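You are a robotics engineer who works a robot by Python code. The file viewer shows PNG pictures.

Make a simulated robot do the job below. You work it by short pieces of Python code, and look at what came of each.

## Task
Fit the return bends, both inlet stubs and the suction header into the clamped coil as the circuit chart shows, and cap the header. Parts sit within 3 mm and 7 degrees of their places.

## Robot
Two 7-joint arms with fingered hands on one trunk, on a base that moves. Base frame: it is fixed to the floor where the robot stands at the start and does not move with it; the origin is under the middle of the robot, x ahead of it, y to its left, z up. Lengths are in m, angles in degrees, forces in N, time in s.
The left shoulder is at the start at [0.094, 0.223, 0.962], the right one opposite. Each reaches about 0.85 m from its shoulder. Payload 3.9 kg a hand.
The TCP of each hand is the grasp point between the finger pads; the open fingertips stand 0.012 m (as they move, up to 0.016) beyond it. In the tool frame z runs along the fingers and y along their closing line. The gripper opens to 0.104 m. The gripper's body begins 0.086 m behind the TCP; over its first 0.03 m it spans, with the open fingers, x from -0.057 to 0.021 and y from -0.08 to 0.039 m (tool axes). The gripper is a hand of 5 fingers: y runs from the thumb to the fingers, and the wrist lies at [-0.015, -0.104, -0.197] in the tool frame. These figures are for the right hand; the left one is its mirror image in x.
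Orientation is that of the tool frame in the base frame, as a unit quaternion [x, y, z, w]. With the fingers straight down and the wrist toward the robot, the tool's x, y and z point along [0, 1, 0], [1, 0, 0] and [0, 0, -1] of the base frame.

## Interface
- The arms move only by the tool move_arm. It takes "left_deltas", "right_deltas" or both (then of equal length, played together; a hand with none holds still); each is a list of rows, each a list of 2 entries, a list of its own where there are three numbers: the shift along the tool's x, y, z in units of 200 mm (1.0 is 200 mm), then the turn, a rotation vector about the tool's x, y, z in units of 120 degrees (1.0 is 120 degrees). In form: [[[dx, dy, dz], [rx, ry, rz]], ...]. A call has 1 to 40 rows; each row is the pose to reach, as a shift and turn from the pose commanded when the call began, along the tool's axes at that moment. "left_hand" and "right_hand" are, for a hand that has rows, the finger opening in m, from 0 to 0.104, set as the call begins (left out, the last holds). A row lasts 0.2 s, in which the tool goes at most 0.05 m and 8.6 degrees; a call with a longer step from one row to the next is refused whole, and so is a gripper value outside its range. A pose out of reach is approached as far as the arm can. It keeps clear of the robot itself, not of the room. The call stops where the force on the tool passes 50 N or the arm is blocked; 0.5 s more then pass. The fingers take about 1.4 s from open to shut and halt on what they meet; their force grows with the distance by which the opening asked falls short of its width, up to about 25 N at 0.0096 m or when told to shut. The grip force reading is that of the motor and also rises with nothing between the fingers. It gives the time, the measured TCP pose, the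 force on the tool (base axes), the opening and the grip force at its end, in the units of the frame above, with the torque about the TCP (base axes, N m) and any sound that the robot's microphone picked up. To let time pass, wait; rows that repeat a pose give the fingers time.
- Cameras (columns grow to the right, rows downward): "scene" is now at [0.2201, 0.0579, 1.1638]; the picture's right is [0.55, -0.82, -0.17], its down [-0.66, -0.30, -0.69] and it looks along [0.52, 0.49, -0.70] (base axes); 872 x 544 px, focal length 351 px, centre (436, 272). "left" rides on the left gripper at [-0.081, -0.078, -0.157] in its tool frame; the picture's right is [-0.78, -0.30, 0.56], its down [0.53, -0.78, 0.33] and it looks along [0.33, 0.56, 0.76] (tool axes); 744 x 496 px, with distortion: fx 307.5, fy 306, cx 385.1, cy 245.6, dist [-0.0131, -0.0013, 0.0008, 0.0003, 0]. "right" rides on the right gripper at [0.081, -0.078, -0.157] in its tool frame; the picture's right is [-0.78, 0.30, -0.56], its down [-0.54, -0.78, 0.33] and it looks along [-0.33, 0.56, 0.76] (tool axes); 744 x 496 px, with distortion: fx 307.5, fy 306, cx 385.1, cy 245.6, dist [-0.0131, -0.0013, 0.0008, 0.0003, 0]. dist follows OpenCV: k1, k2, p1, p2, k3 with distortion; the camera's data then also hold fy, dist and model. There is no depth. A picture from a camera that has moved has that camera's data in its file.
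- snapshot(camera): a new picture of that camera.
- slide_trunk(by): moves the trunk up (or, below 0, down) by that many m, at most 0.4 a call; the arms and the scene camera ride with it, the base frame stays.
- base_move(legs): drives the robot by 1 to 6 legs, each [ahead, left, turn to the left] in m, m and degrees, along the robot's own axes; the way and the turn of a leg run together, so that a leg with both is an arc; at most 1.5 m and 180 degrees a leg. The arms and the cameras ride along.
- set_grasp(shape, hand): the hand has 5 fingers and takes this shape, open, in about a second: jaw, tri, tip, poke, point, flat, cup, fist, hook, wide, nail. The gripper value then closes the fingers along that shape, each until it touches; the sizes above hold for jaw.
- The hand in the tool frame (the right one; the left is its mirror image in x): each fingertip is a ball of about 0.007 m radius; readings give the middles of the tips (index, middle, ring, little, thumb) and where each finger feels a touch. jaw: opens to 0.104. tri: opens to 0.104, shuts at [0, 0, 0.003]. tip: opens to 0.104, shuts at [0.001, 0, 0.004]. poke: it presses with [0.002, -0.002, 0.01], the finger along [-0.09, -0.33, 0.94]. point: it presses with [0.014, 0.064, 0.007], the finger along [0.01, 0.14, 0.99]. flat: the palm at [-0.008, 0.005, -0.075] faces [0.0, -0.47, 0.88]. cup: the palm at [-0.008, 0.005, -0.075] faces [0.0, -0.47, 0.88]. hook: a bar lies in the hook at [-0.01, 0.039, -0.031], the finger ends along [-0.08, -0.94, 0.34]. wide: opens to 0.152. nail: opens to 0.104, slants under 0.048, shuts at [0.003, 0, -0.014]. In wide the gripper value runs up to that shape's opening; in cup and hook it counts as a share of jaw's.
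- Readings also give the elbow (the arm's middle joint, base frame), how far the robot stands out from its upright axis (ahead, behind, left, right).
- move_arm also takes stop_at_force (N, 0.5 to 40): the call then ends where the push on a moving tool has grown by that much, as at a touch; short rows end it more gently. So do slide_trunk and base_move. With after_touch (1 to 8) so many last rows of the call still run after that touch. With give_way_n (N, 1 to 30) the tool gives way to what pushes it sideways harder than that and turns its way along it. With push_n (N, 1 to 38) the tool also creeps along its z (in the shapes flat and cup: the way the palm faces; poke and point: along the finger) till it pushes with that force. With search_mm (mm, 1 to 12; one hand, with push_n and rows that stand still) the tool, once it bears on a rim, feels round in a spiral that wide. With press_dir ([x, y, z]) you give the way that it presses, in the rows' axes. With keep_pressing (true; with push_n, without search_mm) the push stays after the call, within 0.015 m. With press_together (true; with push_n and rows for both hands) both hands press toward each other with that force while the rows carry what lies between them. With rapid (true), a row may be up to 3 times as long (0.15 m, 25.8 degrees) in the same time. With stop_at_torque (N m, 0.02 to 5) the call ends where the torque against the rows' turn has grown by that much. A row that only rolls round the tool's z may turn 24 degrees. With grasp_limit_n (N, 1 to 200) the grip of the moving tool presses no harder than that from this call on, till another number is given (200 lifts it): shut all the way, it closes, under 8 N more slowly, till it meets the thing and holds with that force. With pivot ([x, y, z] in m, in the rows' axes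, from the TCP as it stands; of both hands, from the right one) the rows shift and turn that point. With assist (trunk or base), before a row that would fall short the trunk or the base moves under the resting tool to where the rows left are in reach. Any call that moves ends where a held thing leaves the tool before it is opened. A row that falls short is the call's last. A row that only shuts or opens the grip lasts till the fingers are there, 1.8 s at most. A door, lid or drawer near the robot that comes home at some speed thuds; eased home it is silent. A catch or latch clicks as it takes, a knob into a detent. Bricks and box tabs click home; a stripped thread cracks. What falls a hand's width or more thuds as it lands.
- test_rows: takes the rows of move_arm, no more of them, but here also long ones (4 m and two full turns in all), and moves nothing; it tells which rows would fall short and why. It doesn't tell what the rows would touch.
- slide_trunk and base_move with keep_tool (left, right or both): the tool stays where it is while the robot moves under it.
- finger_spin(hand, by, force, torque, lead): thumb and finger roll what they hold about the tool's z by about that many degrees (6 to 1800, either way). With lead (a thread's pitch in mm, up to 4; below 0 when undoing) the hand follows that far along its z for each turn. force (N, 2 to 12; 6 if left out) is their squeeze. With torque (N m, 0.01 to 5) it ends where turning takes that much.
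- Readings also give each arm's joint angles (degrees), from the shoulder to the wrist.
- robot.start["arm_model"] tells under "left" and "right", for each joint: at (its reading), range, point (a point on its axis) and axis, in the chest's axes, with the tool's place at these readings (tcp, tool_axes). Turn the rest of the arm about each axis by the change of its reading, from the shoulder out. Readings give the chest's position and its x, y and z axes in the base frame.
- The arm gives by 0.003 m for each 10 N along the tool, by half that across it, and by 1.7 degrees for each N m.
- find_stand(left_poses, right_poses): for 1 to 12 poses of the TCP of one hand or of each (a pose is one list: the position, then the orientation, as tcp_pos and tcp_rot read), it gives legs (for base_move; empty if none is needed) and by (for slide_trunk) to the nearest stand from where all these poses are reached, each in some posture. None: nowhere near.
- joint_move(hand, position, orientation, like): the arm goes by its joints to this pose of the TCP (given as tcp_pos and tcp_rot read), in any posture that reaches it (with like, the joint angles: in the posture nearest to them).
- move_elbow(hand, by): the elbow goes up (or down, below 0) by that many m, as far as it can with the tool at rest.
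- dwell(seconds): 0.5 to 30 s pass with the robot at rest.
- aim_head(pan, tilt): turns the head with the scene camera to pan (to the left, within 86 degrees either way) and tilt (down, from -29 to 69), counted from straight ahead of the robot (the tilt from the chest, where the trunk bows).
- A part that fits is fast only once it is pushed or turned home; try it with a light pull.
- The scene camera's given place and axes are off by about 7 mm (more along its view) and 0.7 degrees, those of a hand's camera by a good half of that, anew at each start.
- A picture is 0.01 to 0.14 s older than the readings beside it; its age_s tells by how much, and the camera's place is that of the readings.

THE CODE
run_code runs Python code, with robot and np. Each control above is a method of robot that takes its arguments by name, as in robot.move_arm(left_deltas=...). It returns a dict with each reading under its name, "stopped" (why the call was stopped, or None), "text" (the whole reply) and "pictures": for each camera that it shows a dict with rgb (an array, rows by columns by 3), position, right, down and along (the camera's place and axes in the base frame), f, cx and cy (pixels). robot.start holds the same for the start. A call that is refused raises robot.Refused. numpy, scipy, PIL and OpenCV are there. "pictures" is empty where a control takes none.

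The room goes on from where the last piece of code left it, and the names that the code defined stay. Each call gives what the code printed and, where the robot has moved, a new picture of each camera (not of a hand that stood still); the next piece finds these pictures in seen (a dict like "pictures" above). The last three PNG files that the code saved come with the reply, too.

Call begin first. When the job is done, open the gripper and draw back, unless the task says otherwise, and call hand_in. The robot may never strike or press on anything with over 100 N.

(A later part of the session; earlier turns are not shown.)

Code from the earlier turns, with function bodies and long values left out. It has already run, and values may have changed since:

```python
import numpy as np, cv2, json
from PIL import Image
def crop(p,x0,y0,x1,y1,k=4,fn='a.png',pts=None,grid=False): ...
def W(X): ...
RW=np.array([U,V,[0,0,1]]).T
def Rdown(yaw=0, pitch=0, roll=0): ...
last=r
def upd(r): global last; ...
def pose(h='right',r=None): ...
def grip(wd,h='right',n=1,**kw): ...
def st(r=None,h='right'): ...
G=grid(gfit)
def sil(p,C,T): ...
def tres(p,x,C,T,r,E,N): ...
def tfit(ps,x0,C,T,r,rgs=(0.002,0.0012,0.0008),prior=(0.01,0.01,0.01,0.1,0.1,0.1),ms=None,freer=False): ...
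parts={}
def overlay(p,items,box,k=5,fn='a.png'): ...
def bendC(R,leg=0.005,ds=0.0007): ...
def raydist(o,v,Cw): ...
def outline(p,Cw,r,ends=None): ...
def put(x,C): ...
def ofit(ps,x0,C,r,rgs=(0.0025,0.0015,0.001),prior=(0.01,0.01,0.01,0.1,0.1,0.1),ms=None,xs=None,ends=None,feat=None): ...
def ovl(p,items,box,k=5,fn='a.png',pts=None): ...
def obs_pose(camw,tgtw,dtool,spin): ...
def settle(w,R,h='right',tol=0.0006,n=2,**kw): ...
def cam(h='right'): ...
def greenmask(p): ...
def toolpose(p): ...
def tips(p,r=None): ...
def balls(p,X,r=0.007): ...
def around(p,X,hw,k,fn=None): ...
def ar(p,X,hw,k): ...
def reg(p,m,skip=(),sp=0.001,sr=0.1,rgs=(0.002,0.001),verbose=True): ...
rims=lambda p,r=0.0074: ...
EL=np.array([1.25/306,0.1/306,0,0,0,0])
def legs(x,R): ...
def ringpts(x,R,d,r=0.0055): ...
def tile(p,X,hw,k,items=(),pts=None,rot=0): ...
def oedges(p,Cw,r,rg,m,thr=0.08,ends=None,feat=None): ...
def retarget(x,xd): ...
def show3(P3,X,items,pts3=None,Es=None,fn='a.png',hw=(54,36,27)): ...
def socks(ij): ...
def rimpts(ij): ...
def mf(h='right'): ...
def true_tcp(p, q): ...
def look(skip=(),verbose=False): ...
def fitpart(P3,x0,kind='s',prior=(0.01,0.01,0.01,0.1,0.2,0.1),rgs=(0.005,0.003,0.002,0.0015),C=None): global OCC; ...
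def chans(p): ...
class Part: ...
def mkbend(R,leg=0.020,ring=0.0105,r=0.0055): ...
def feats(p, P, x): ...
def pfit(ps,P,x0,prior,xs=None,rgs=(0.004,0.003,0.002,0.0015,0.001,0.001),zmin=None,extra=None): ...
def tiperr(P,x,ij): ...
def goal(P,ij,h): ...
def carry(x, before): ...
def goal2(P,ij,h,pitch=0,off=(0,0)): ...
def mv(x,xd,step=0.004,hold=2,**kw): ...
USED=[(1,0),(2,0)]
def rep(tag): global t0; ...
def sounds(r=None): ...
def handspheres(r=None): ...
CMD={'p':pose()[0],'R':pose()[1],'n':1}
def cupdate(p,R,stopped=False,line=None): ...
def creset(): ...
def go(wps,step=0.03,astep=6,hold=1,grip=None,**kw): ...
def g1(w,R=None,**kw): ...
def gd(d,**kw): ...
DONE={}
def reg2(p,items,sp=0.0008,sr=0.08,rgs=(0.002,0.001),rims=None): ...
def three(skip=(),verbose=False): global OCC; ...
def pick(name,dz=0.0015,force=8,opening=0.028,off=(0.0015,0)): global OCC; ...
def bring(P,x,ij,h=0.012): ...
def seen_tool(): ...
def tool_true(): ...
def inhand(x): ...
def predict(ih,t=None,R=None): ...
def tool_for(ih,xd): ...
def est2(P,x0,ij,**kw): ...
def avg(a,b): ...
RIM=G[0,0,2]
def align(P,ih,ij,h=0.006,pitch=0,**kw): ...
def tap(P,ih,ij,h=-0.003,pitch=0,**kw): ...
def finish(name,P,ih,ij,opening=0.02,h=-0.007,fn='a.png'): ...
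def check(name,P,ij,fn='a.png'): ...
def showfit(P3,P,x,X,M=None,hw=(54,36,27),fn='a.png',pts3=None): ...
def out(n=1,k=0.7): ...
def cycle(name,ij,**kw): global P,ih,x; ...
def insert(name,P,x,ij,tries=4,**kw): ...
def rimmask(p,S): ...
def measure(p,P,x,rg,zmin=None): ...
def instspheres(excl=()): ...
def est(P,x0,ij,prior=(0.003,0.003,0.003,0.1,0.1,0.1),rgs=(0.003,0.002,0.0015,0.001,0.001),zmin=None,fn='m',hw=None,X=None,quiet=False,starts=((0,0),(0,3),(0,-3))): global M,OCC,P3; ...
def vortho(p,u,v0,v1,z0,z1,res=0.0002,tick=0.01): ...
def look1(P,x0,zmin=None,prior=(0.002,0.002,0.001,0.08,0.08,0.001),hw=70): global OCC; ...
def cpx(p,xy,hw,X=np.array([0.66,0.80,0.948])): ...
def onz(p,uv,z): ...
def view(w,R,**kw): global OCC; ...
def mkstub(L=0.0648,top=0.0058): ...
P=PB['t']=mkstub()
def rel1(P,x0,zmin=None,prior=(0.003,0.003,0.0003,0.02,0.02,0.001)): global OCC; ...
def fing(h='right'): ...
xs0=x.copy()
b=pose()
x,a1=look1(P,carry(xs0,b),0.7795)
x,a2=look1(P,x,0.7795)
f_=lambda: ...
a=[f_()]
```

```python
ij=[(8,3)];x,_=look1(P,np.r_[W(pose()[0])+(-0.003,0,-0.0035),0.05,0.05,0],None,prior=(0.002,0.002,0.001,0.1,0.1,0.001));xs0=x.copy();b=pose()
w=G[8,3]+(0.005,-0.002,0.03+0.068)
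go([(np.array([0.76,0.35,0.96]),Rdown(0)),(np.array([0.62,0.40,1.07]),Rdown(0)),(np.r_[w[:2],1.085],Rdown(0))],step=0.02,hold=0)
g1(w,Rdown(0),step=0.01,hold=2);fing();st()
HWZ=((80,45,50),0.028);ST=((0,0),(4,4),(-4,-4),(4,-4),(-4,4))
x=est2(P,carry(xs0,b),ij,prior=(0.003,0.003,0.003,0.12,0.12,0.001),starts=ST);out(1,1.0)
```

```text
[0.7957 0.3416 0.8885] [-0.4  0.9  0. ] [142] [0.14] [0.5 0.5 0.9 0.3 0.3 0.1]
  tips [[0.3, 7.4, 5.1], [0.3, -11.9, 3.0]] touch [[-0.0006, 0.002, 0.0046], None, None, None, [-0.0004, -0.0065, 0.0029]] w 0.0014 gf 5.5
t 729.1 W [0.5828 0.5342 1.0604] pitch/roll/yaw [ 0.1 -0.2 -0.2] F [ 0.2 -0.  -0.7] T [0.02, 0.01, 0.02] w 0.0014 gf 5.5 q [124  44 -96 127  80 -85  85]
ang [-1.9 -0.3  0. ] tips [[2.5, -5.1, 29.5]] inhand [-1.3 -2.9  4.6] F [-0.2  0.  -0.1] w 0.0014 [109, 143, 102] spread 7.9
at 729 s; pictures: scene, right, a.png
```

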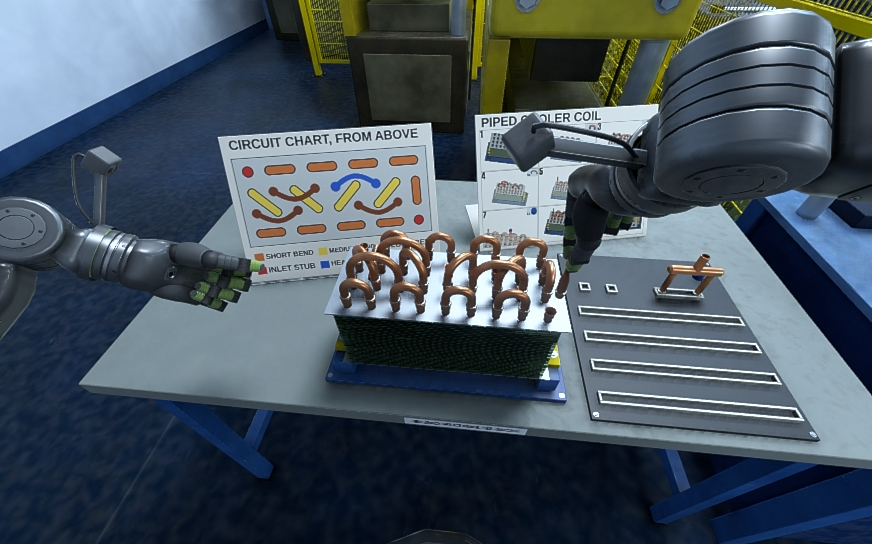

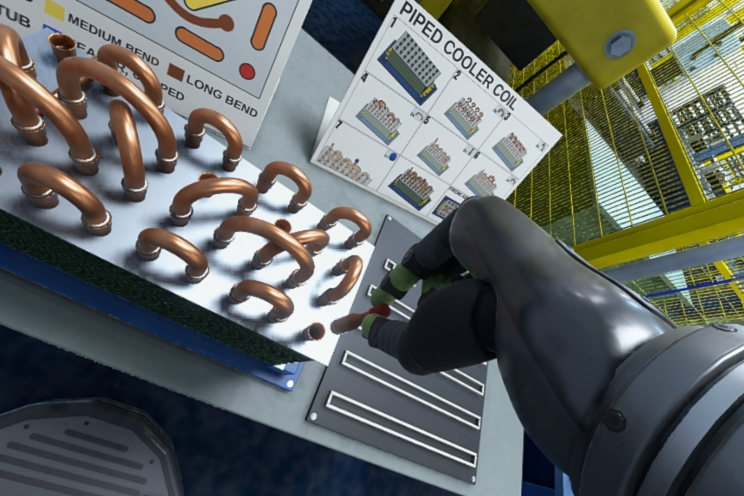

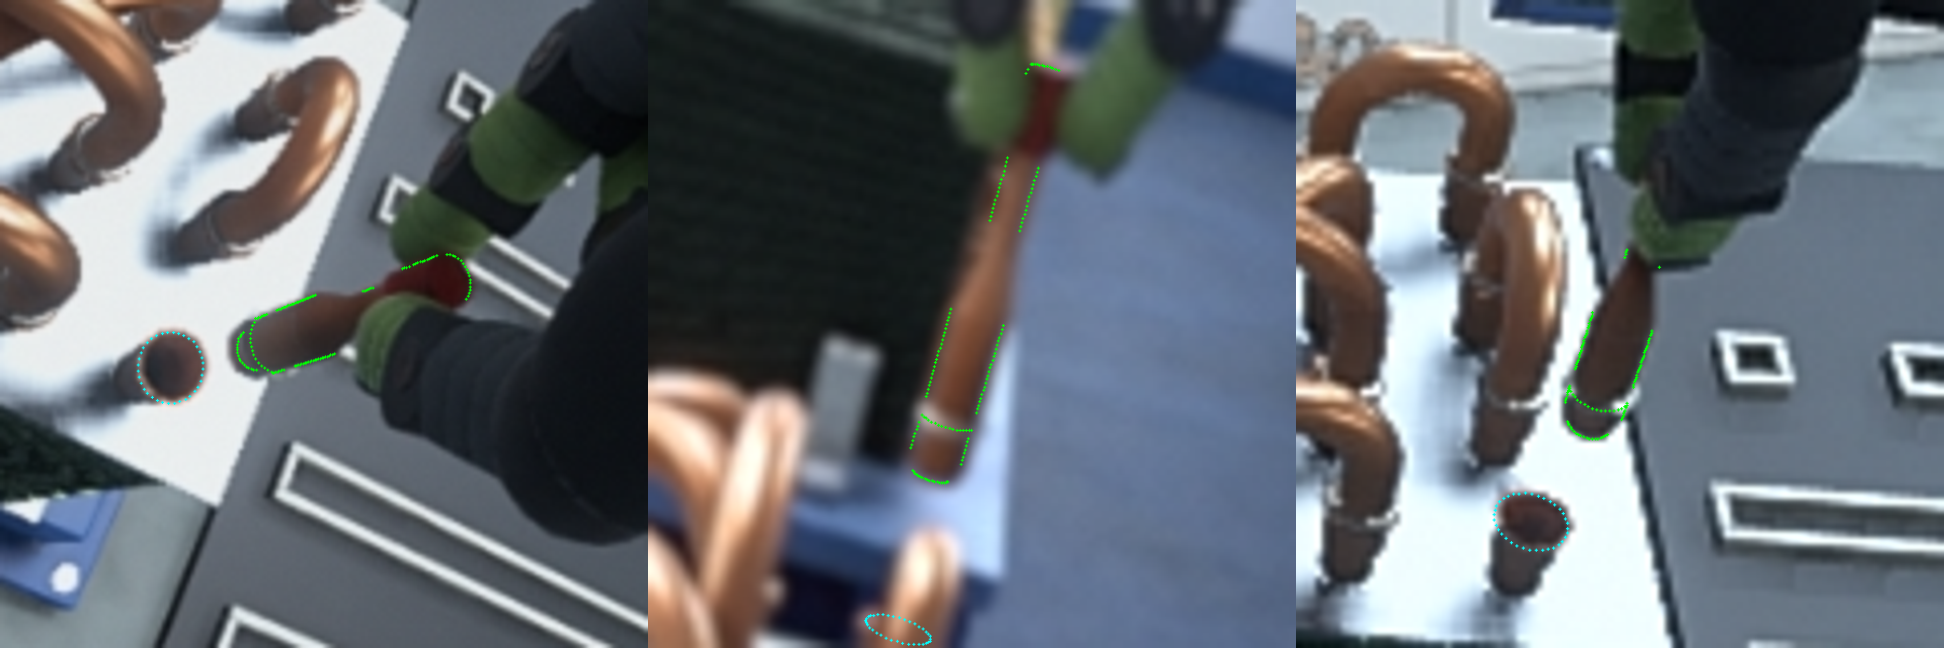

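```python
ih=inhand(x);HWZ=((70,45,45),0.018);PR=(0.002,0.002,0.002,0.06,0.06,0.001);ST=((0,0),(1.5,1.5),(-1.5,-1.5))
x,ih,d=align(P,ih,ij,h=0.012,prior=PR,starts=ST);print(d)
x,ih,d=align(P,ih,ij,h=0.006,prior=PR,starts=ST);print(d);out(2,1.0)
```

```text
ang [ 0.7  0.7 -0. ] tips [[-1.6, 0.6, 10.9]] inhand [-0.8 -1.6  4.2] F [ 0.1 -0.6 -0.1] w 0.0014 [76, 98, 66] spread 1.0
0.0008640456978706895
ang [ 1.1  1.1 -0. ] tips [[-1.6, 1.0, 5.2]] inhand [-1.4 -1.6  5. ] F [ 0.5 -0.1 -0.6] w 0.0014 [89, 88, 79] spread 0.9
0.0017463298639181844
at 731 s; pictures: scene, right, a.png
```

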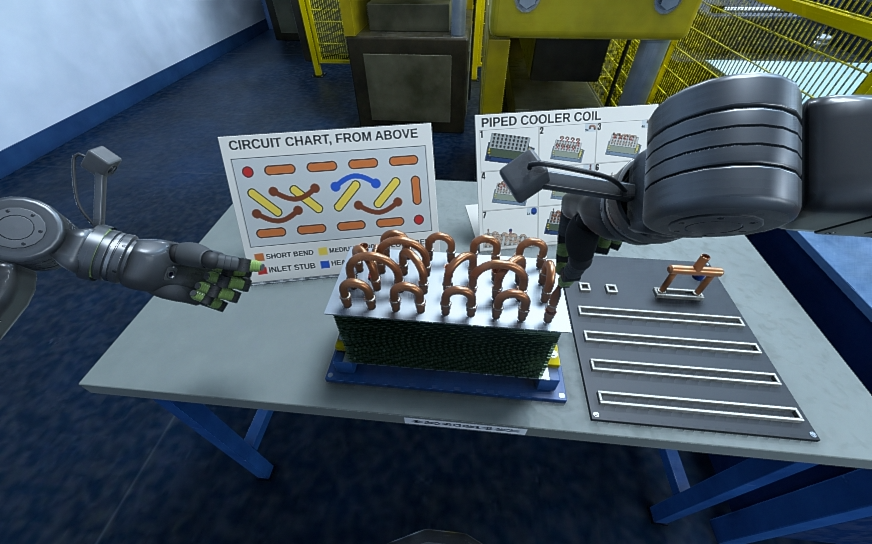

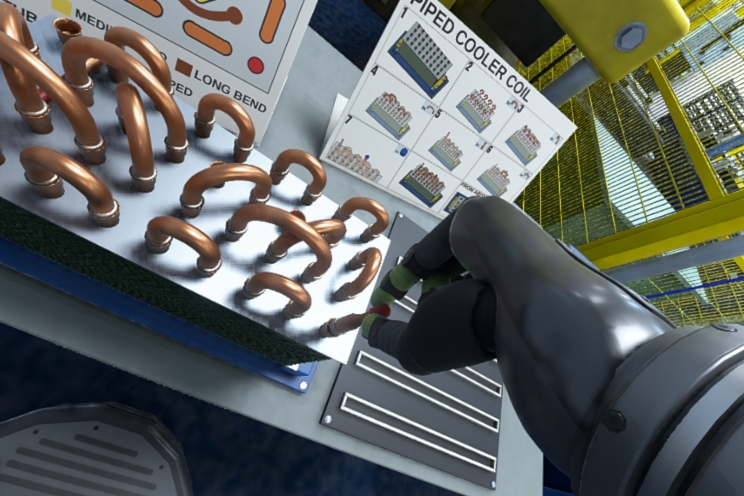

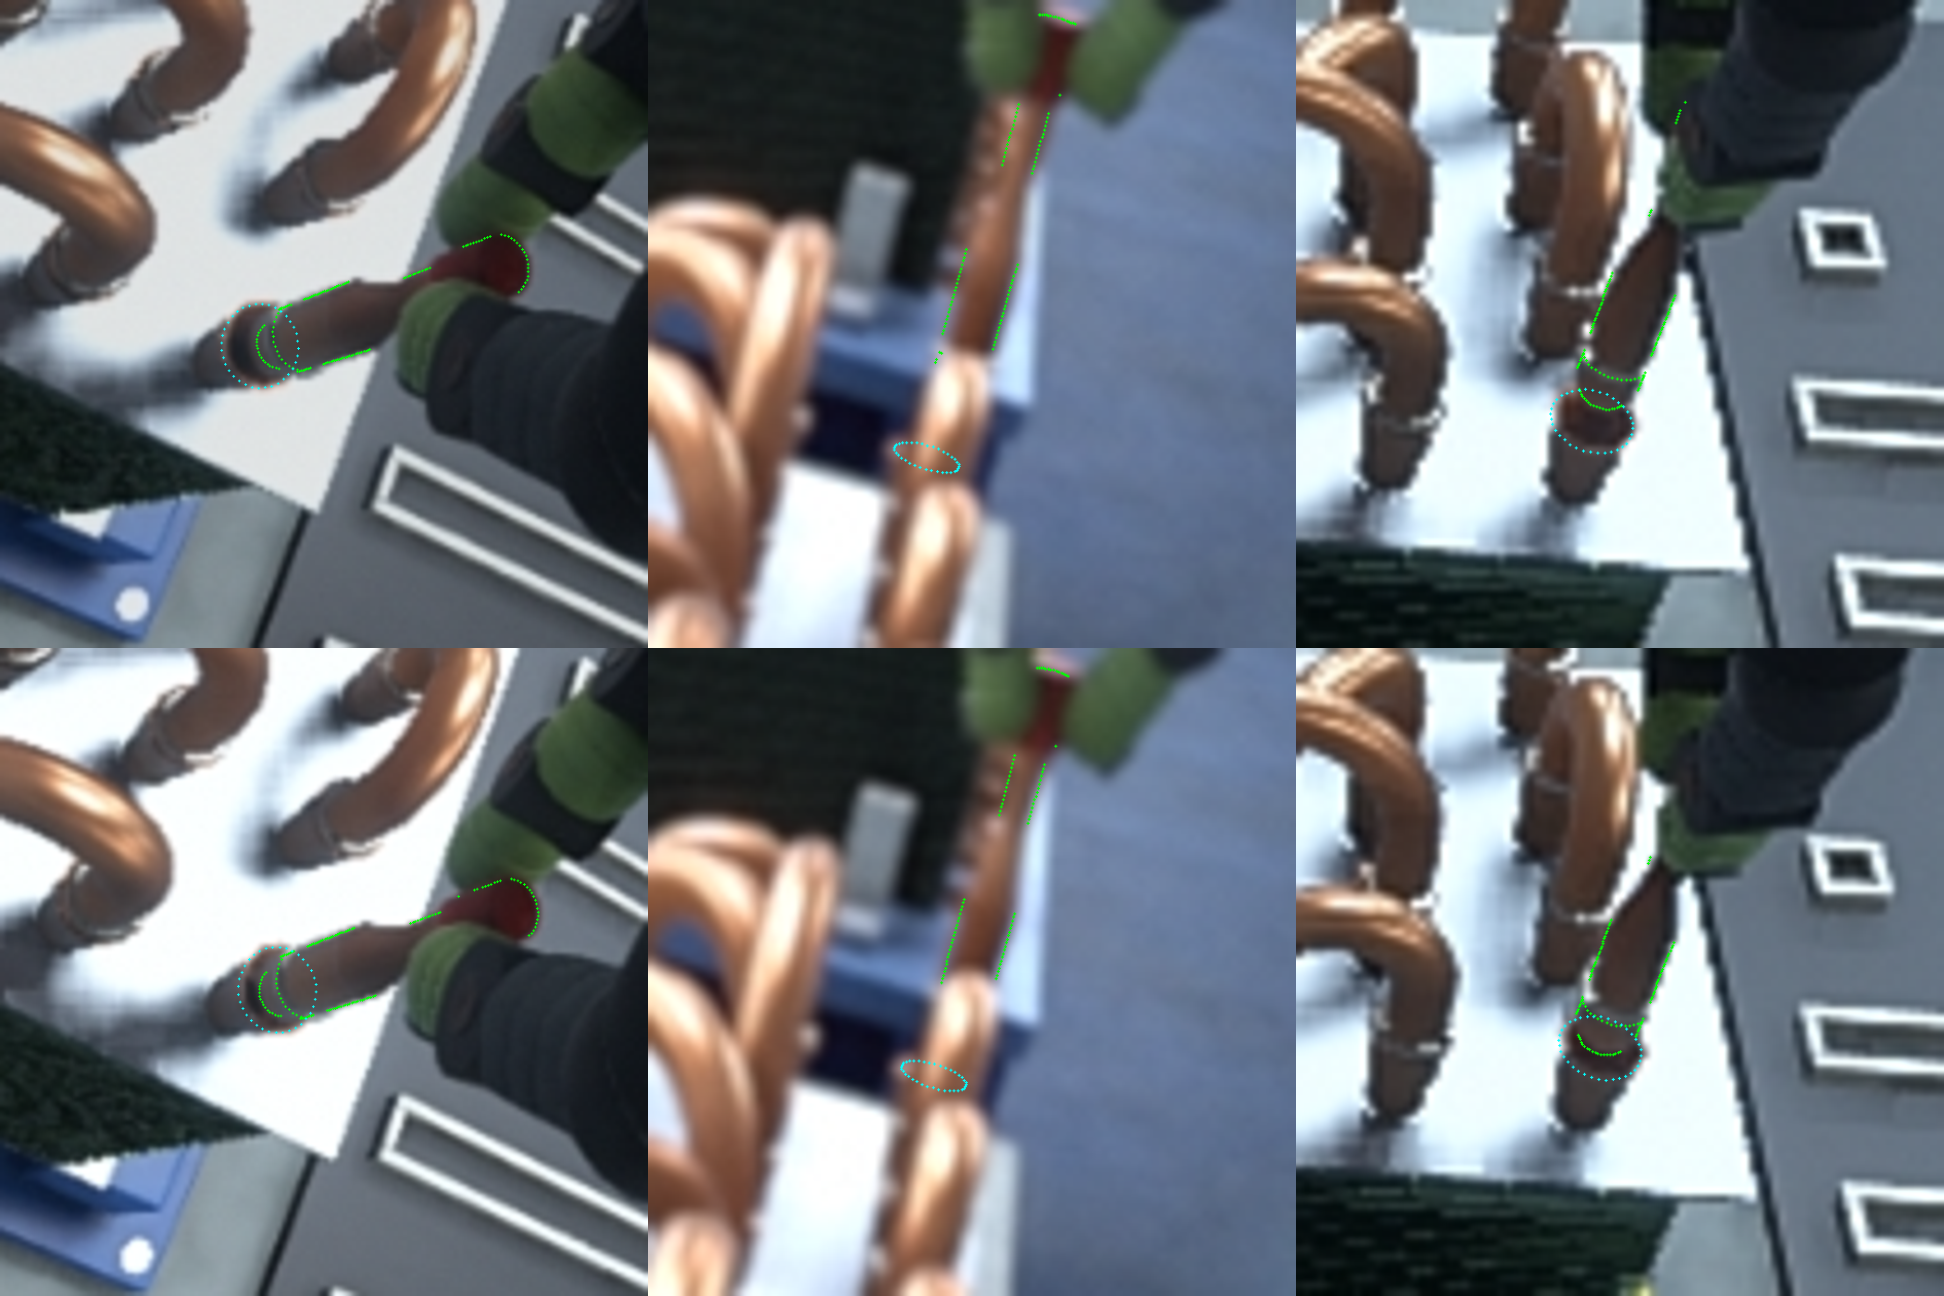

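```python
x,te,push=tap(P,ih,ij,h=-0.004,prior=PR,starts=ST);fing()
if te[0,2]<-2 and not last['stopped']:
    x,te,push=tap(P,ih,ij,h=-0.008,prior=PR,starts=ST);fing();st()
out(2,1.0)
```

```text
ang [-0.3 -0.3  0.2] tips [[0.5, -0.7, -5.0]] inhand [-1.1 -2.6  5.6] F [-0.4 -0.5  0.1] w 0.0012 [77, 74, 69] spread 0.1
   pushed in hand [[0.8, -0.6, -0.3]]
  tips [[0.3, 7.4, 5.1], [0.3, -11.9, 3.0]] touch [[-0.0002, 0.0024, 0.0047], None, None, None, [-0.0013, -0.0067, 0.0031]] w 0.0012 gf 5.4
ang [-0.5 -0.9  0.2] tips [[0.6, -0.8, -8.2]] inhand [-2.5 -1.7  5. ] F [ 0.5 -0.4  0.7] w 0.0012 [56, 71, 57] spread 0.0
   pushed in hand [[1.3, -0.8, -0.1]]
  tips [[0.3, 7.4, 5.1], [0.3, -11.9, 3.0]] touch [[-0.0002, 0.0015, 0.0048], None, None, None, [-0.0019, -0.0066, 0.0032]] w 0.0012 gf 4.8
t 734.1 W [0.579  0.5381 1.0231] pitch/roll/yaw [1.5 0.2 0.1] F [ 0.5 -0.4  0.7] T [0.0, 0.0, 0.0] w 0.0012 gf 4.8 q [121  43 -99 131  72 -83  90]
at 734 s; pictures: scene, right, a.png
```

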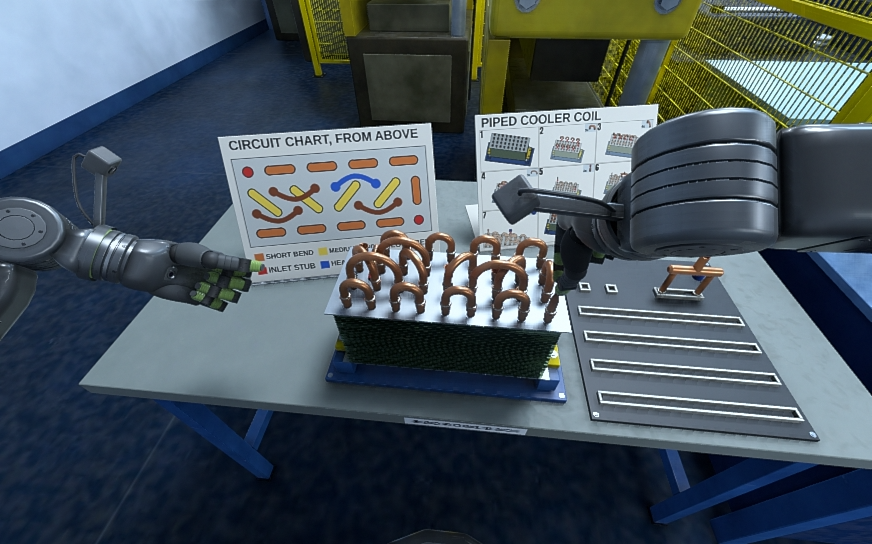

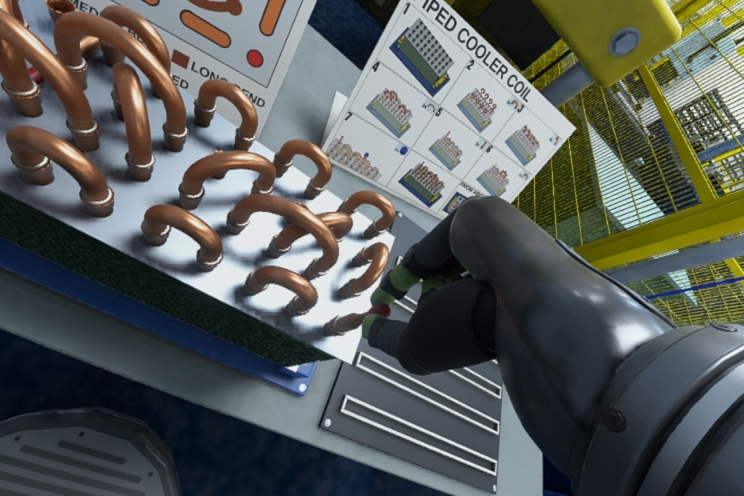

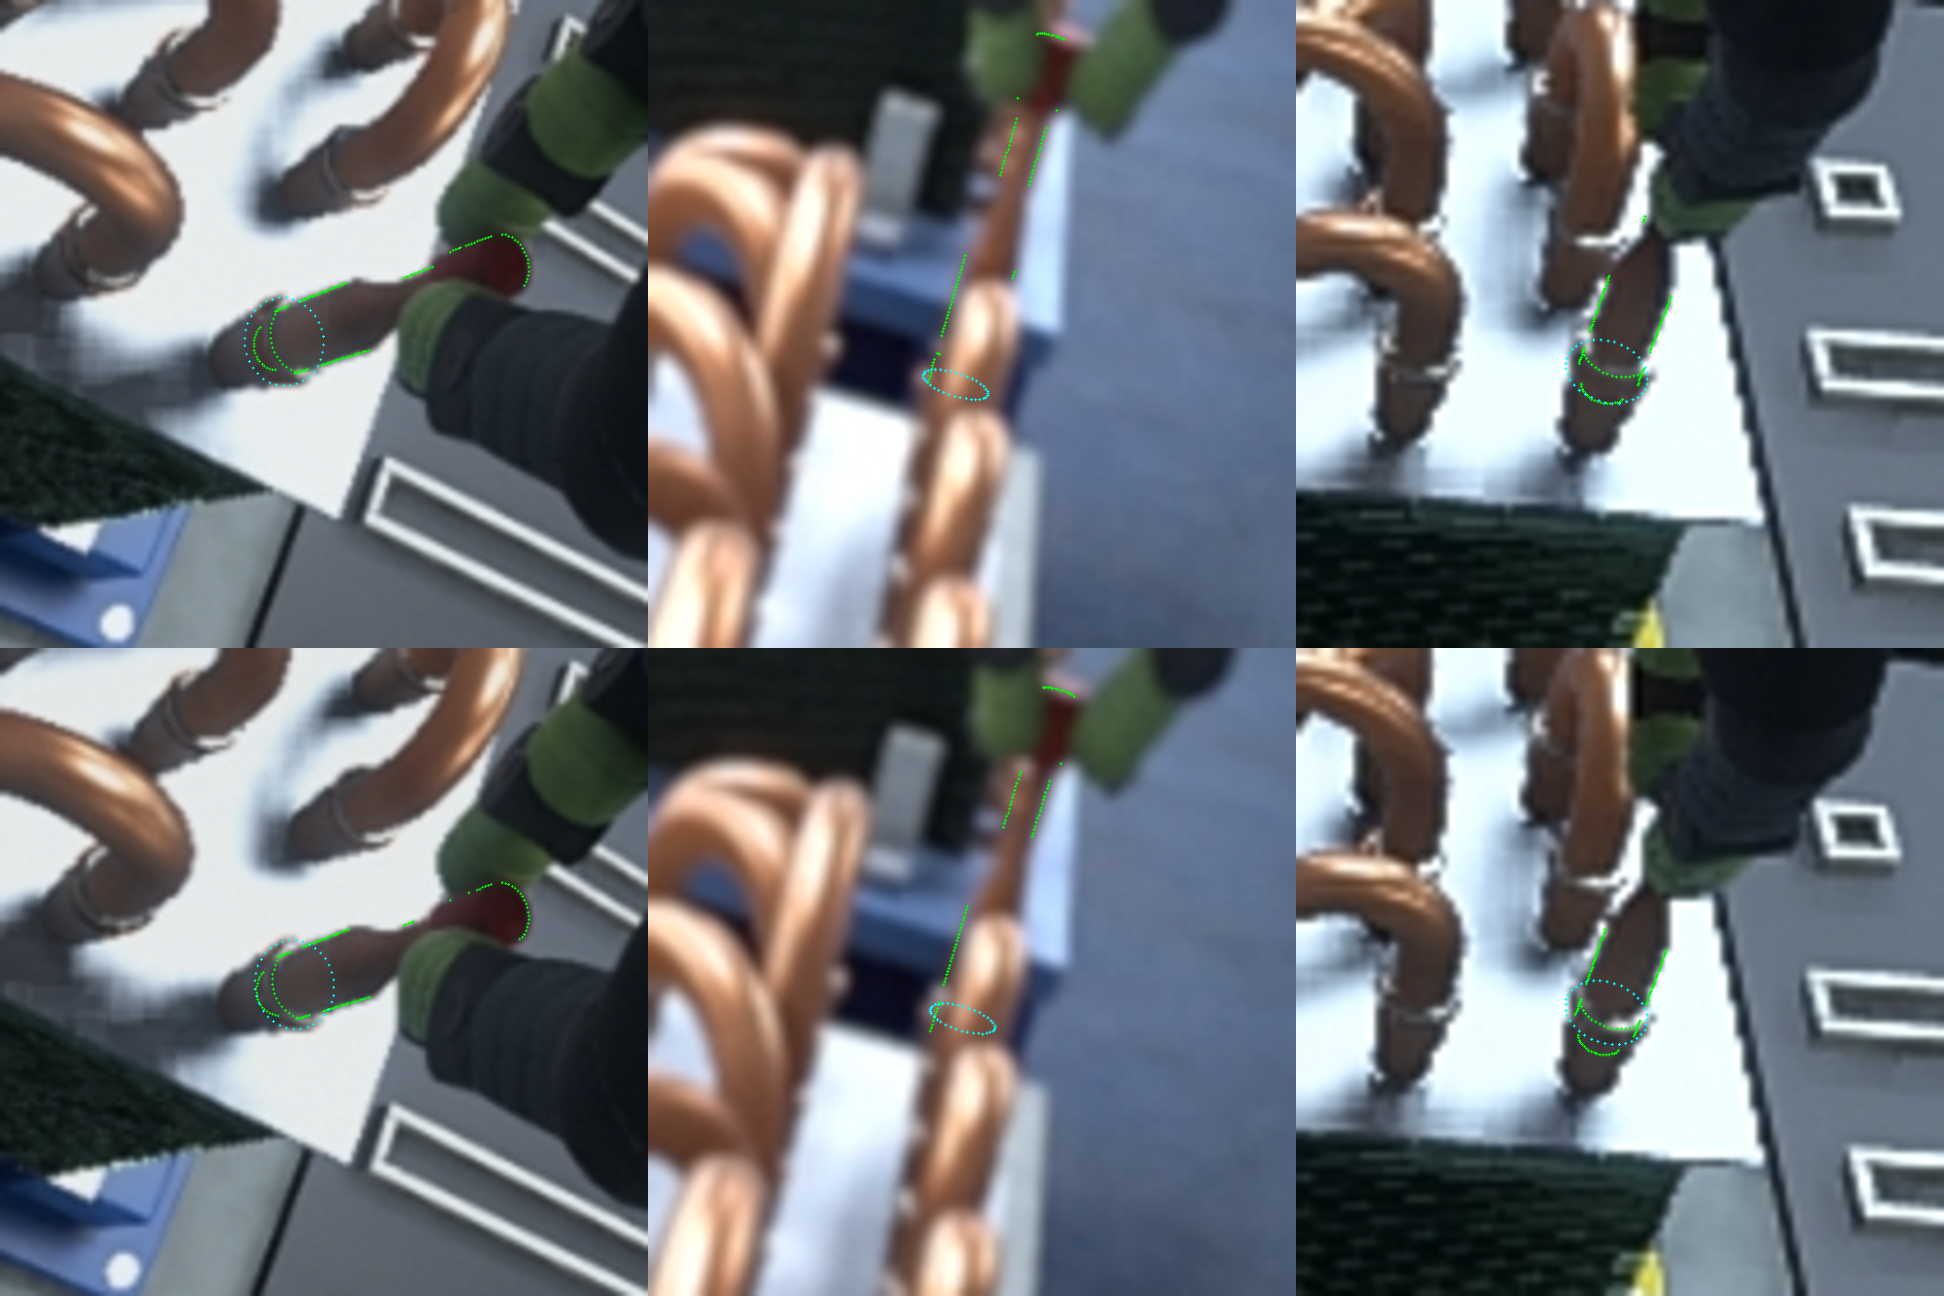

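```python
gd((0,0,-0.003),step=0.001,hold=1,stop_at_force=1.5);st();fing()
x=est2(P,predict(ih),ij,zmin=RIM+0.001,prior=PR,starts=ST)
grip(0.011,n=3);fing();st()
x=est2(P,x,ij,zmin=RIM+0.001,prior=PR,starts=ST);out(2,1.0)
```

```text
t 735.1 W [0.5792 0.5368 1.0205] pitch/roll/yaw [1.5 0.2 0.1] F [-0.5 -0.4  2.1] T [0.0, 0.01, 0.03] w 0.0012 gf 4.9 q [121  43 -99 132  72 -83  91]
  tips [[0.3, 7.4, 5.1], [0.3, -11.9, 3.0]] touch [[0.0002, 0.0024, 0.005], None, None, None, [-0.0012, -0.0067, 0.0029]] w 0.0012 gf 4.9
ang [-0.  -0.3  0.2] tips [[0.3, -0.6, -11.2]] inhand [-1.4 -1.6  5.3] F [-0.5 -0.4  2.1] w 0.0012 [54, 69, 37] spread 0.0
  tips [[0.1, 13.1, 3.6], [0.4, -12.1, 3.6]] touch None w 0.0109 gf 0.0
t 737.1 W [0.5793 0.5367 1.0201] pitch/roll/yaw [1.5 0.2 0.1] F [ 0.7 -0.  -0.4] T [0.01, 0.01, -0.01] w 0.0109 gf 0.0 q [121  43 -99 132  72 -83  91]
ang [-0.3 -0.8  0.2] tips [[2.1, -1.4, -10.6]] inhand [-1.9 -0.4  4.4] F [ 0.1 -0.1  0.6] w 0.0109 [69, 95, 36] spread 0.0
at 737 s; pictures: scene, right, a.png
```

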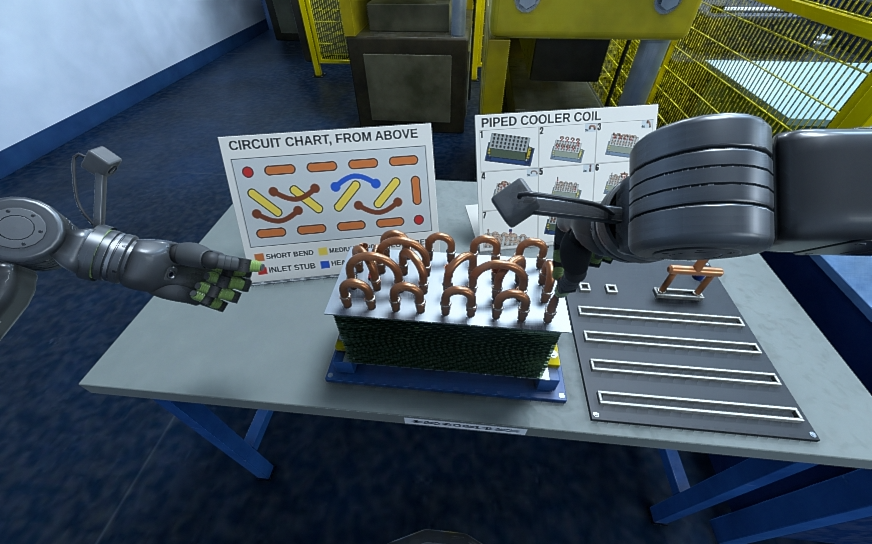

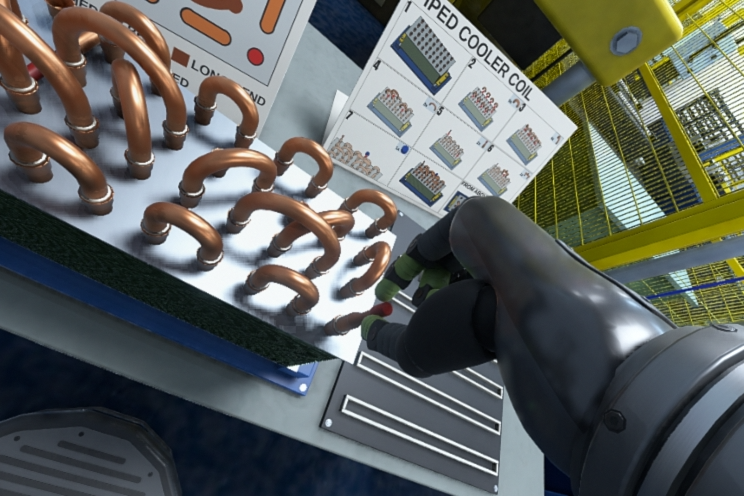

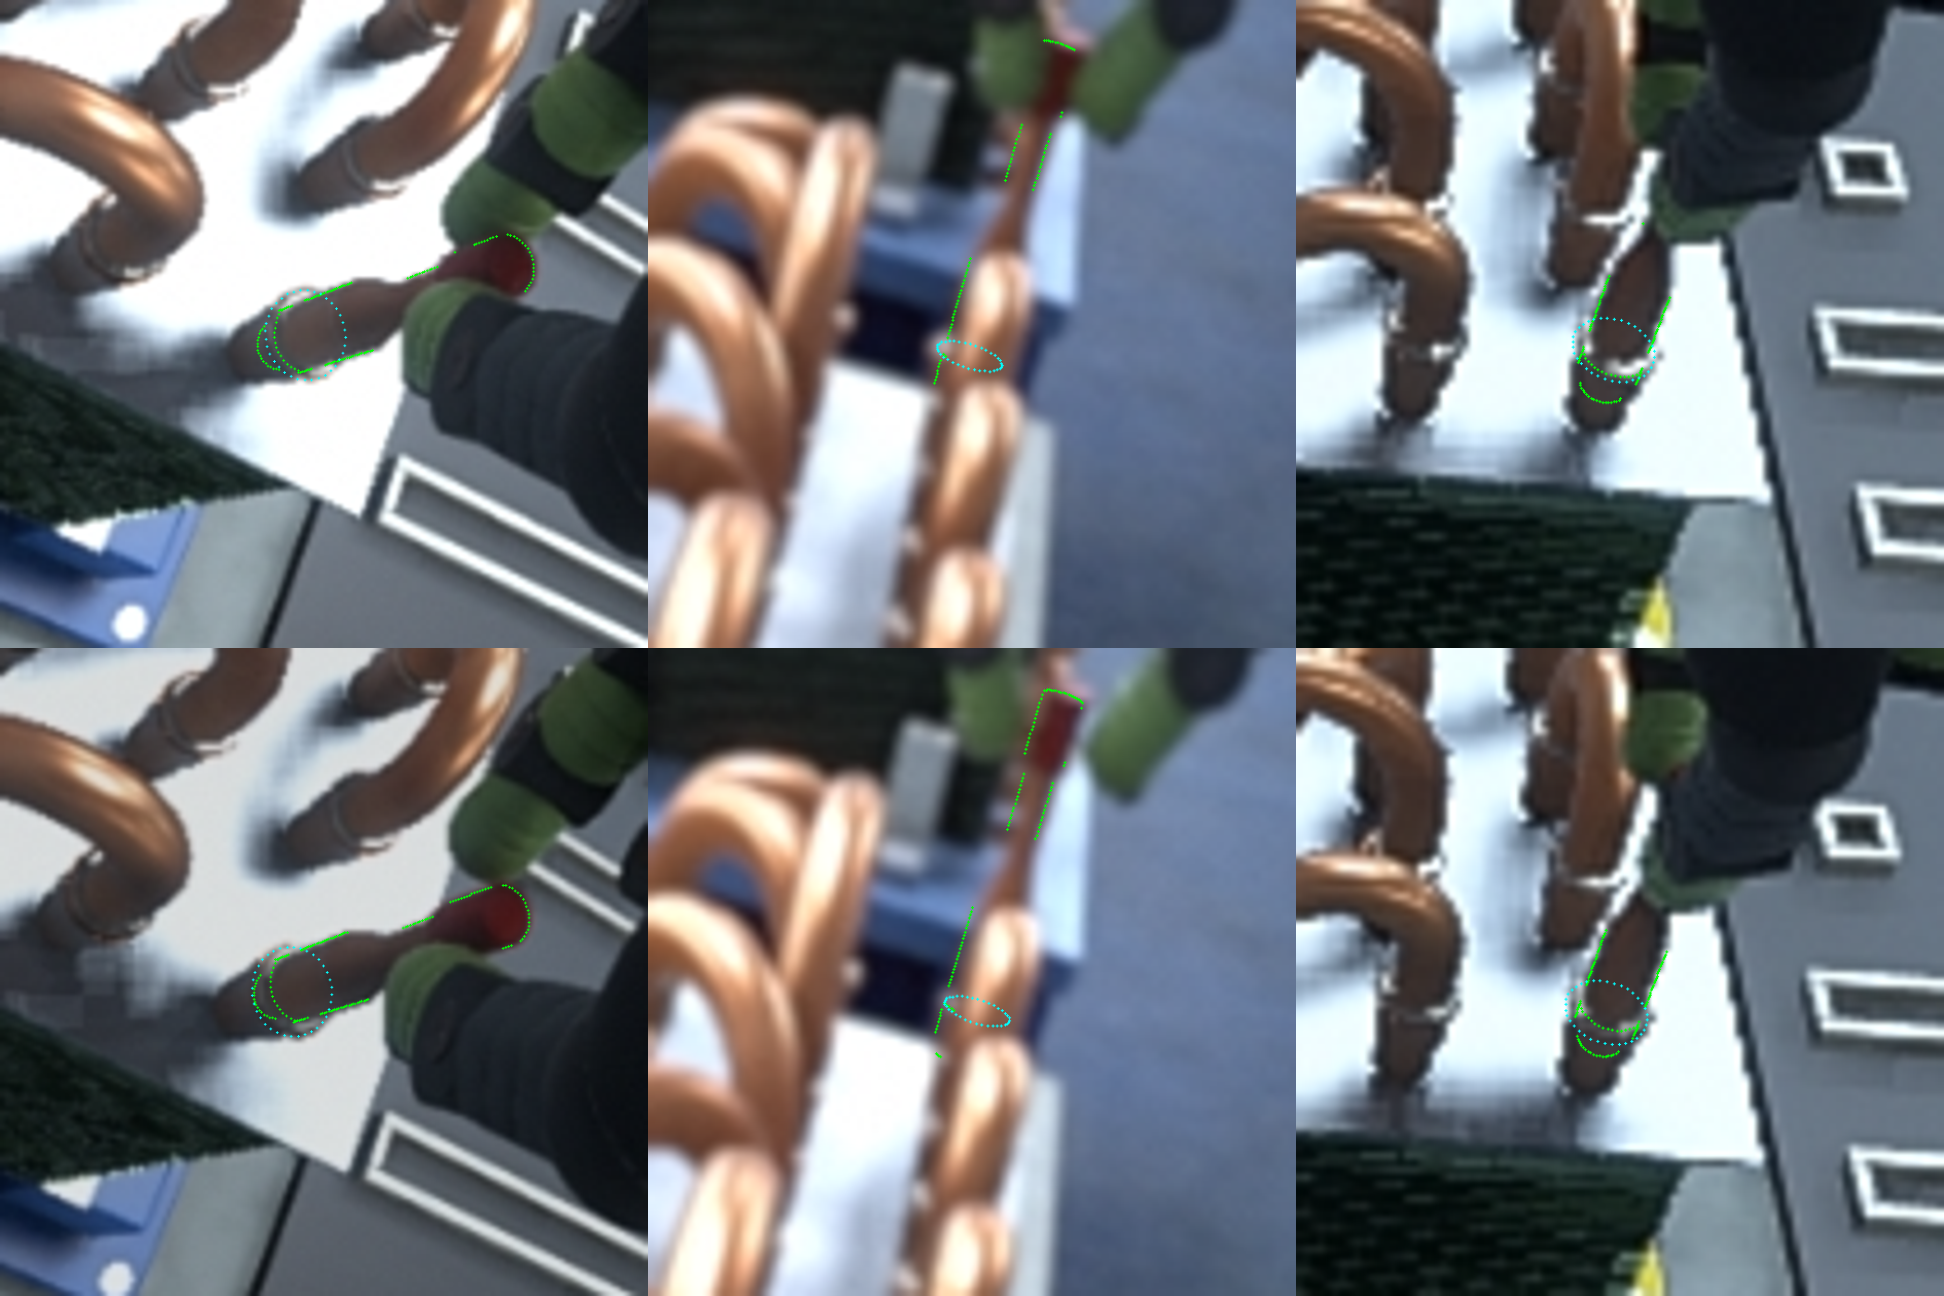

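```python
grip(0.03,n=3);upd(robot.dwell(seconds=3));fing()
HWZ=((70,45,45),0.03)
x=est2(P,goal2(P,ij,-0.0095),ij,zmin=RIM+0.001,prior=PR,starts=ST)
if abs(np.degrees(x[3:5])).max()<3 and not last.get('right_touch'):
    gd((0,0,0.03),step=0.008,hold=2);st()
    x=est2(P,goal2(P,ij,-0.0095),ij,zmin=RIM+0.001,prior=PR,starts=ST)
out(2,1.0);print(W(put(x,np.array([[0,0,0.0058]]))))
```

```text
tips [[0.8, 21.6, 4.8], [0.1, -22.6, 3.2]] touch None w 0.0282 gf 0.0
ang [0.6 0.3 0. ] tips [[1.1, -0.6, -10.9]] inhand [-2.1 -0.2  4.6] F [-0.2 -0.1  0.1] w 0.0282 [94, 108, 61] spread 0.2
t 742.5 W [0.5787 0.539  1.0498] pitch/roll/yaw [1.5 0.2 0.1] F [-0.4  0.2 -0.2] T [-0.02, 0.03, -0.04] w 0.0282 gf 0.1 q [123  43 -96 130  77 -85  88]
ang [ 1.   0.8 -0. ] tips [[0.5, -0.2, -11.2]] inhand [-4.5 -0.3 34.7] F [-0.2  0.  -0.1] w 0.0282 [84, 108, 62] spread 0.0
[[0.5793 0.5345 1.0209]]
at 743 s; pictures: scene, right, a.png
```

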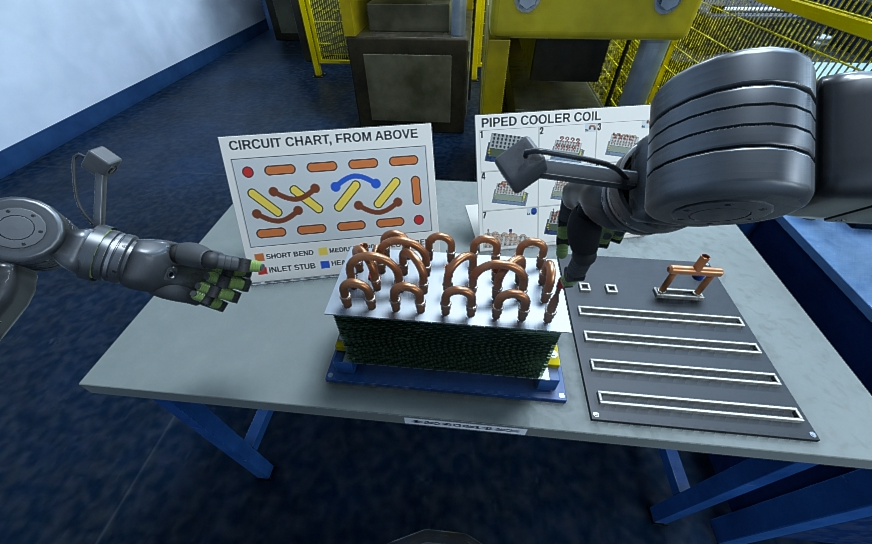

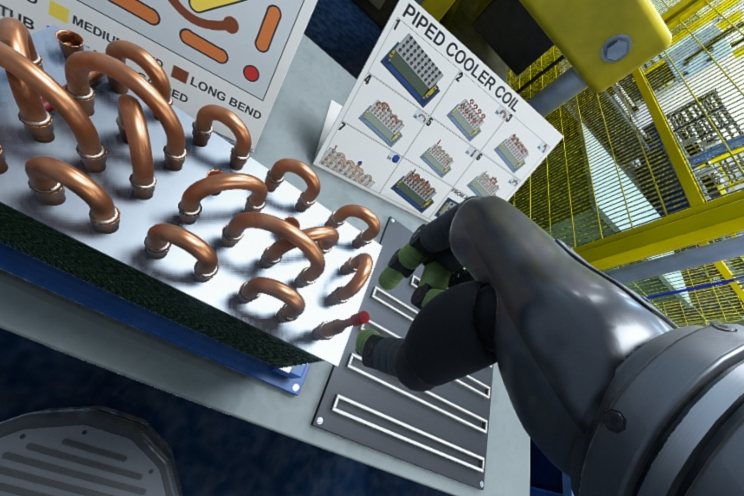

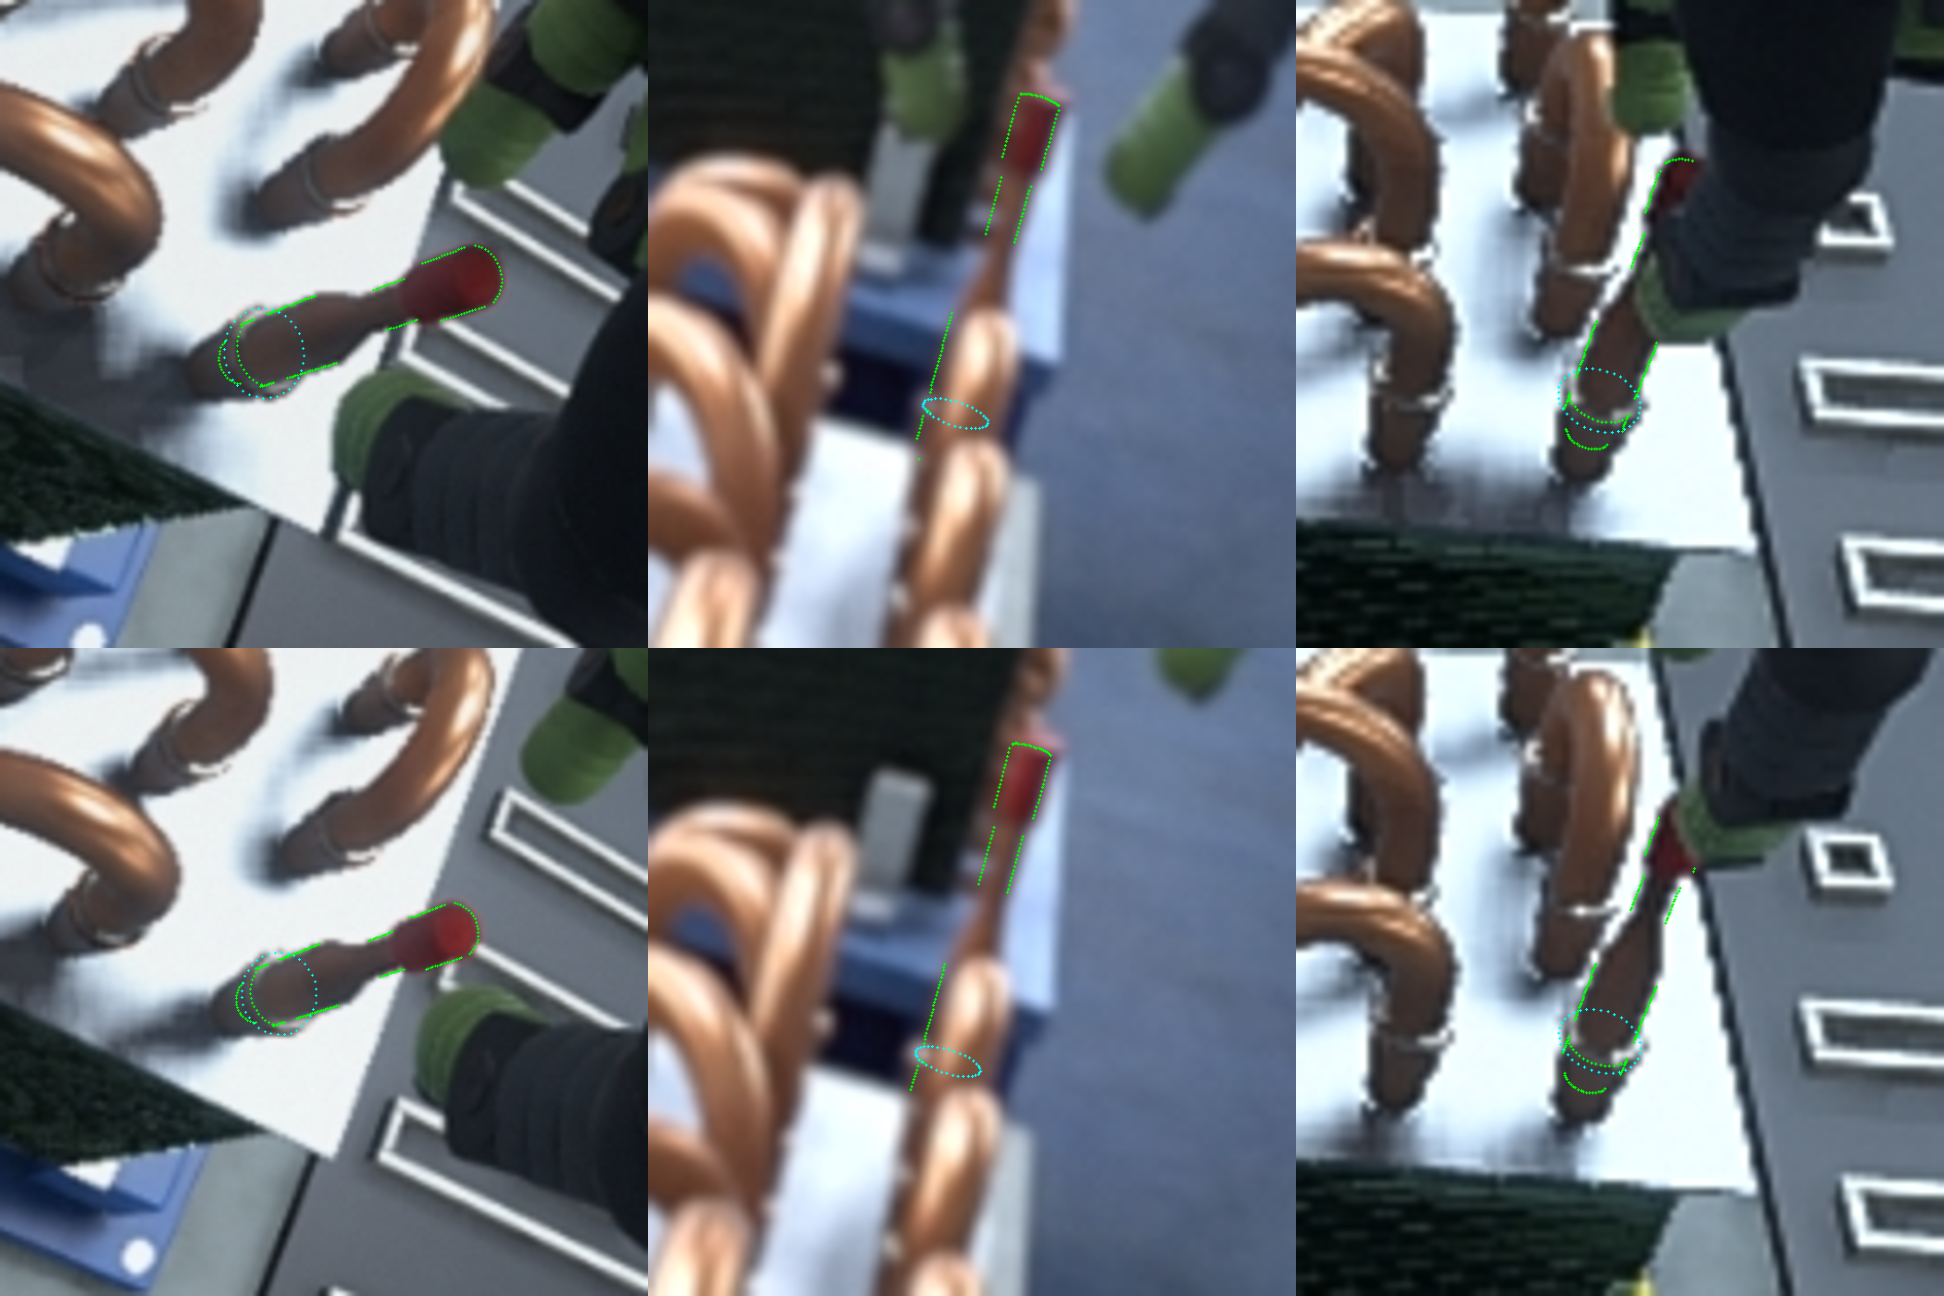

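```python
DONE['t1']=(P,goal2(P,ij,-0.0105),ij);USED.extend(ij)
g1(np.array([0.60,0.53,1.10]),Rdown(0),step=0.02,hold=1)
print('EL',EL)
tl,Rl=pose('left');print(W(tl),(RW.T@Rl).round(2),last['left_joint angles'])
```

```text
EL [0.0041 0.0003 0.     0.     0.     0.    ]
[0.5547 0.9205 0.9999] [[-0.73  0.64 -0.23]
 [ 0.24 -0.07 -0.97]
 [-0.64 -0.76 -0.11]] [15.2, 63.9, 3.3, 106.6, 117.0, -80.0, 73.3]
at 744 s; pictures: scene, right
```

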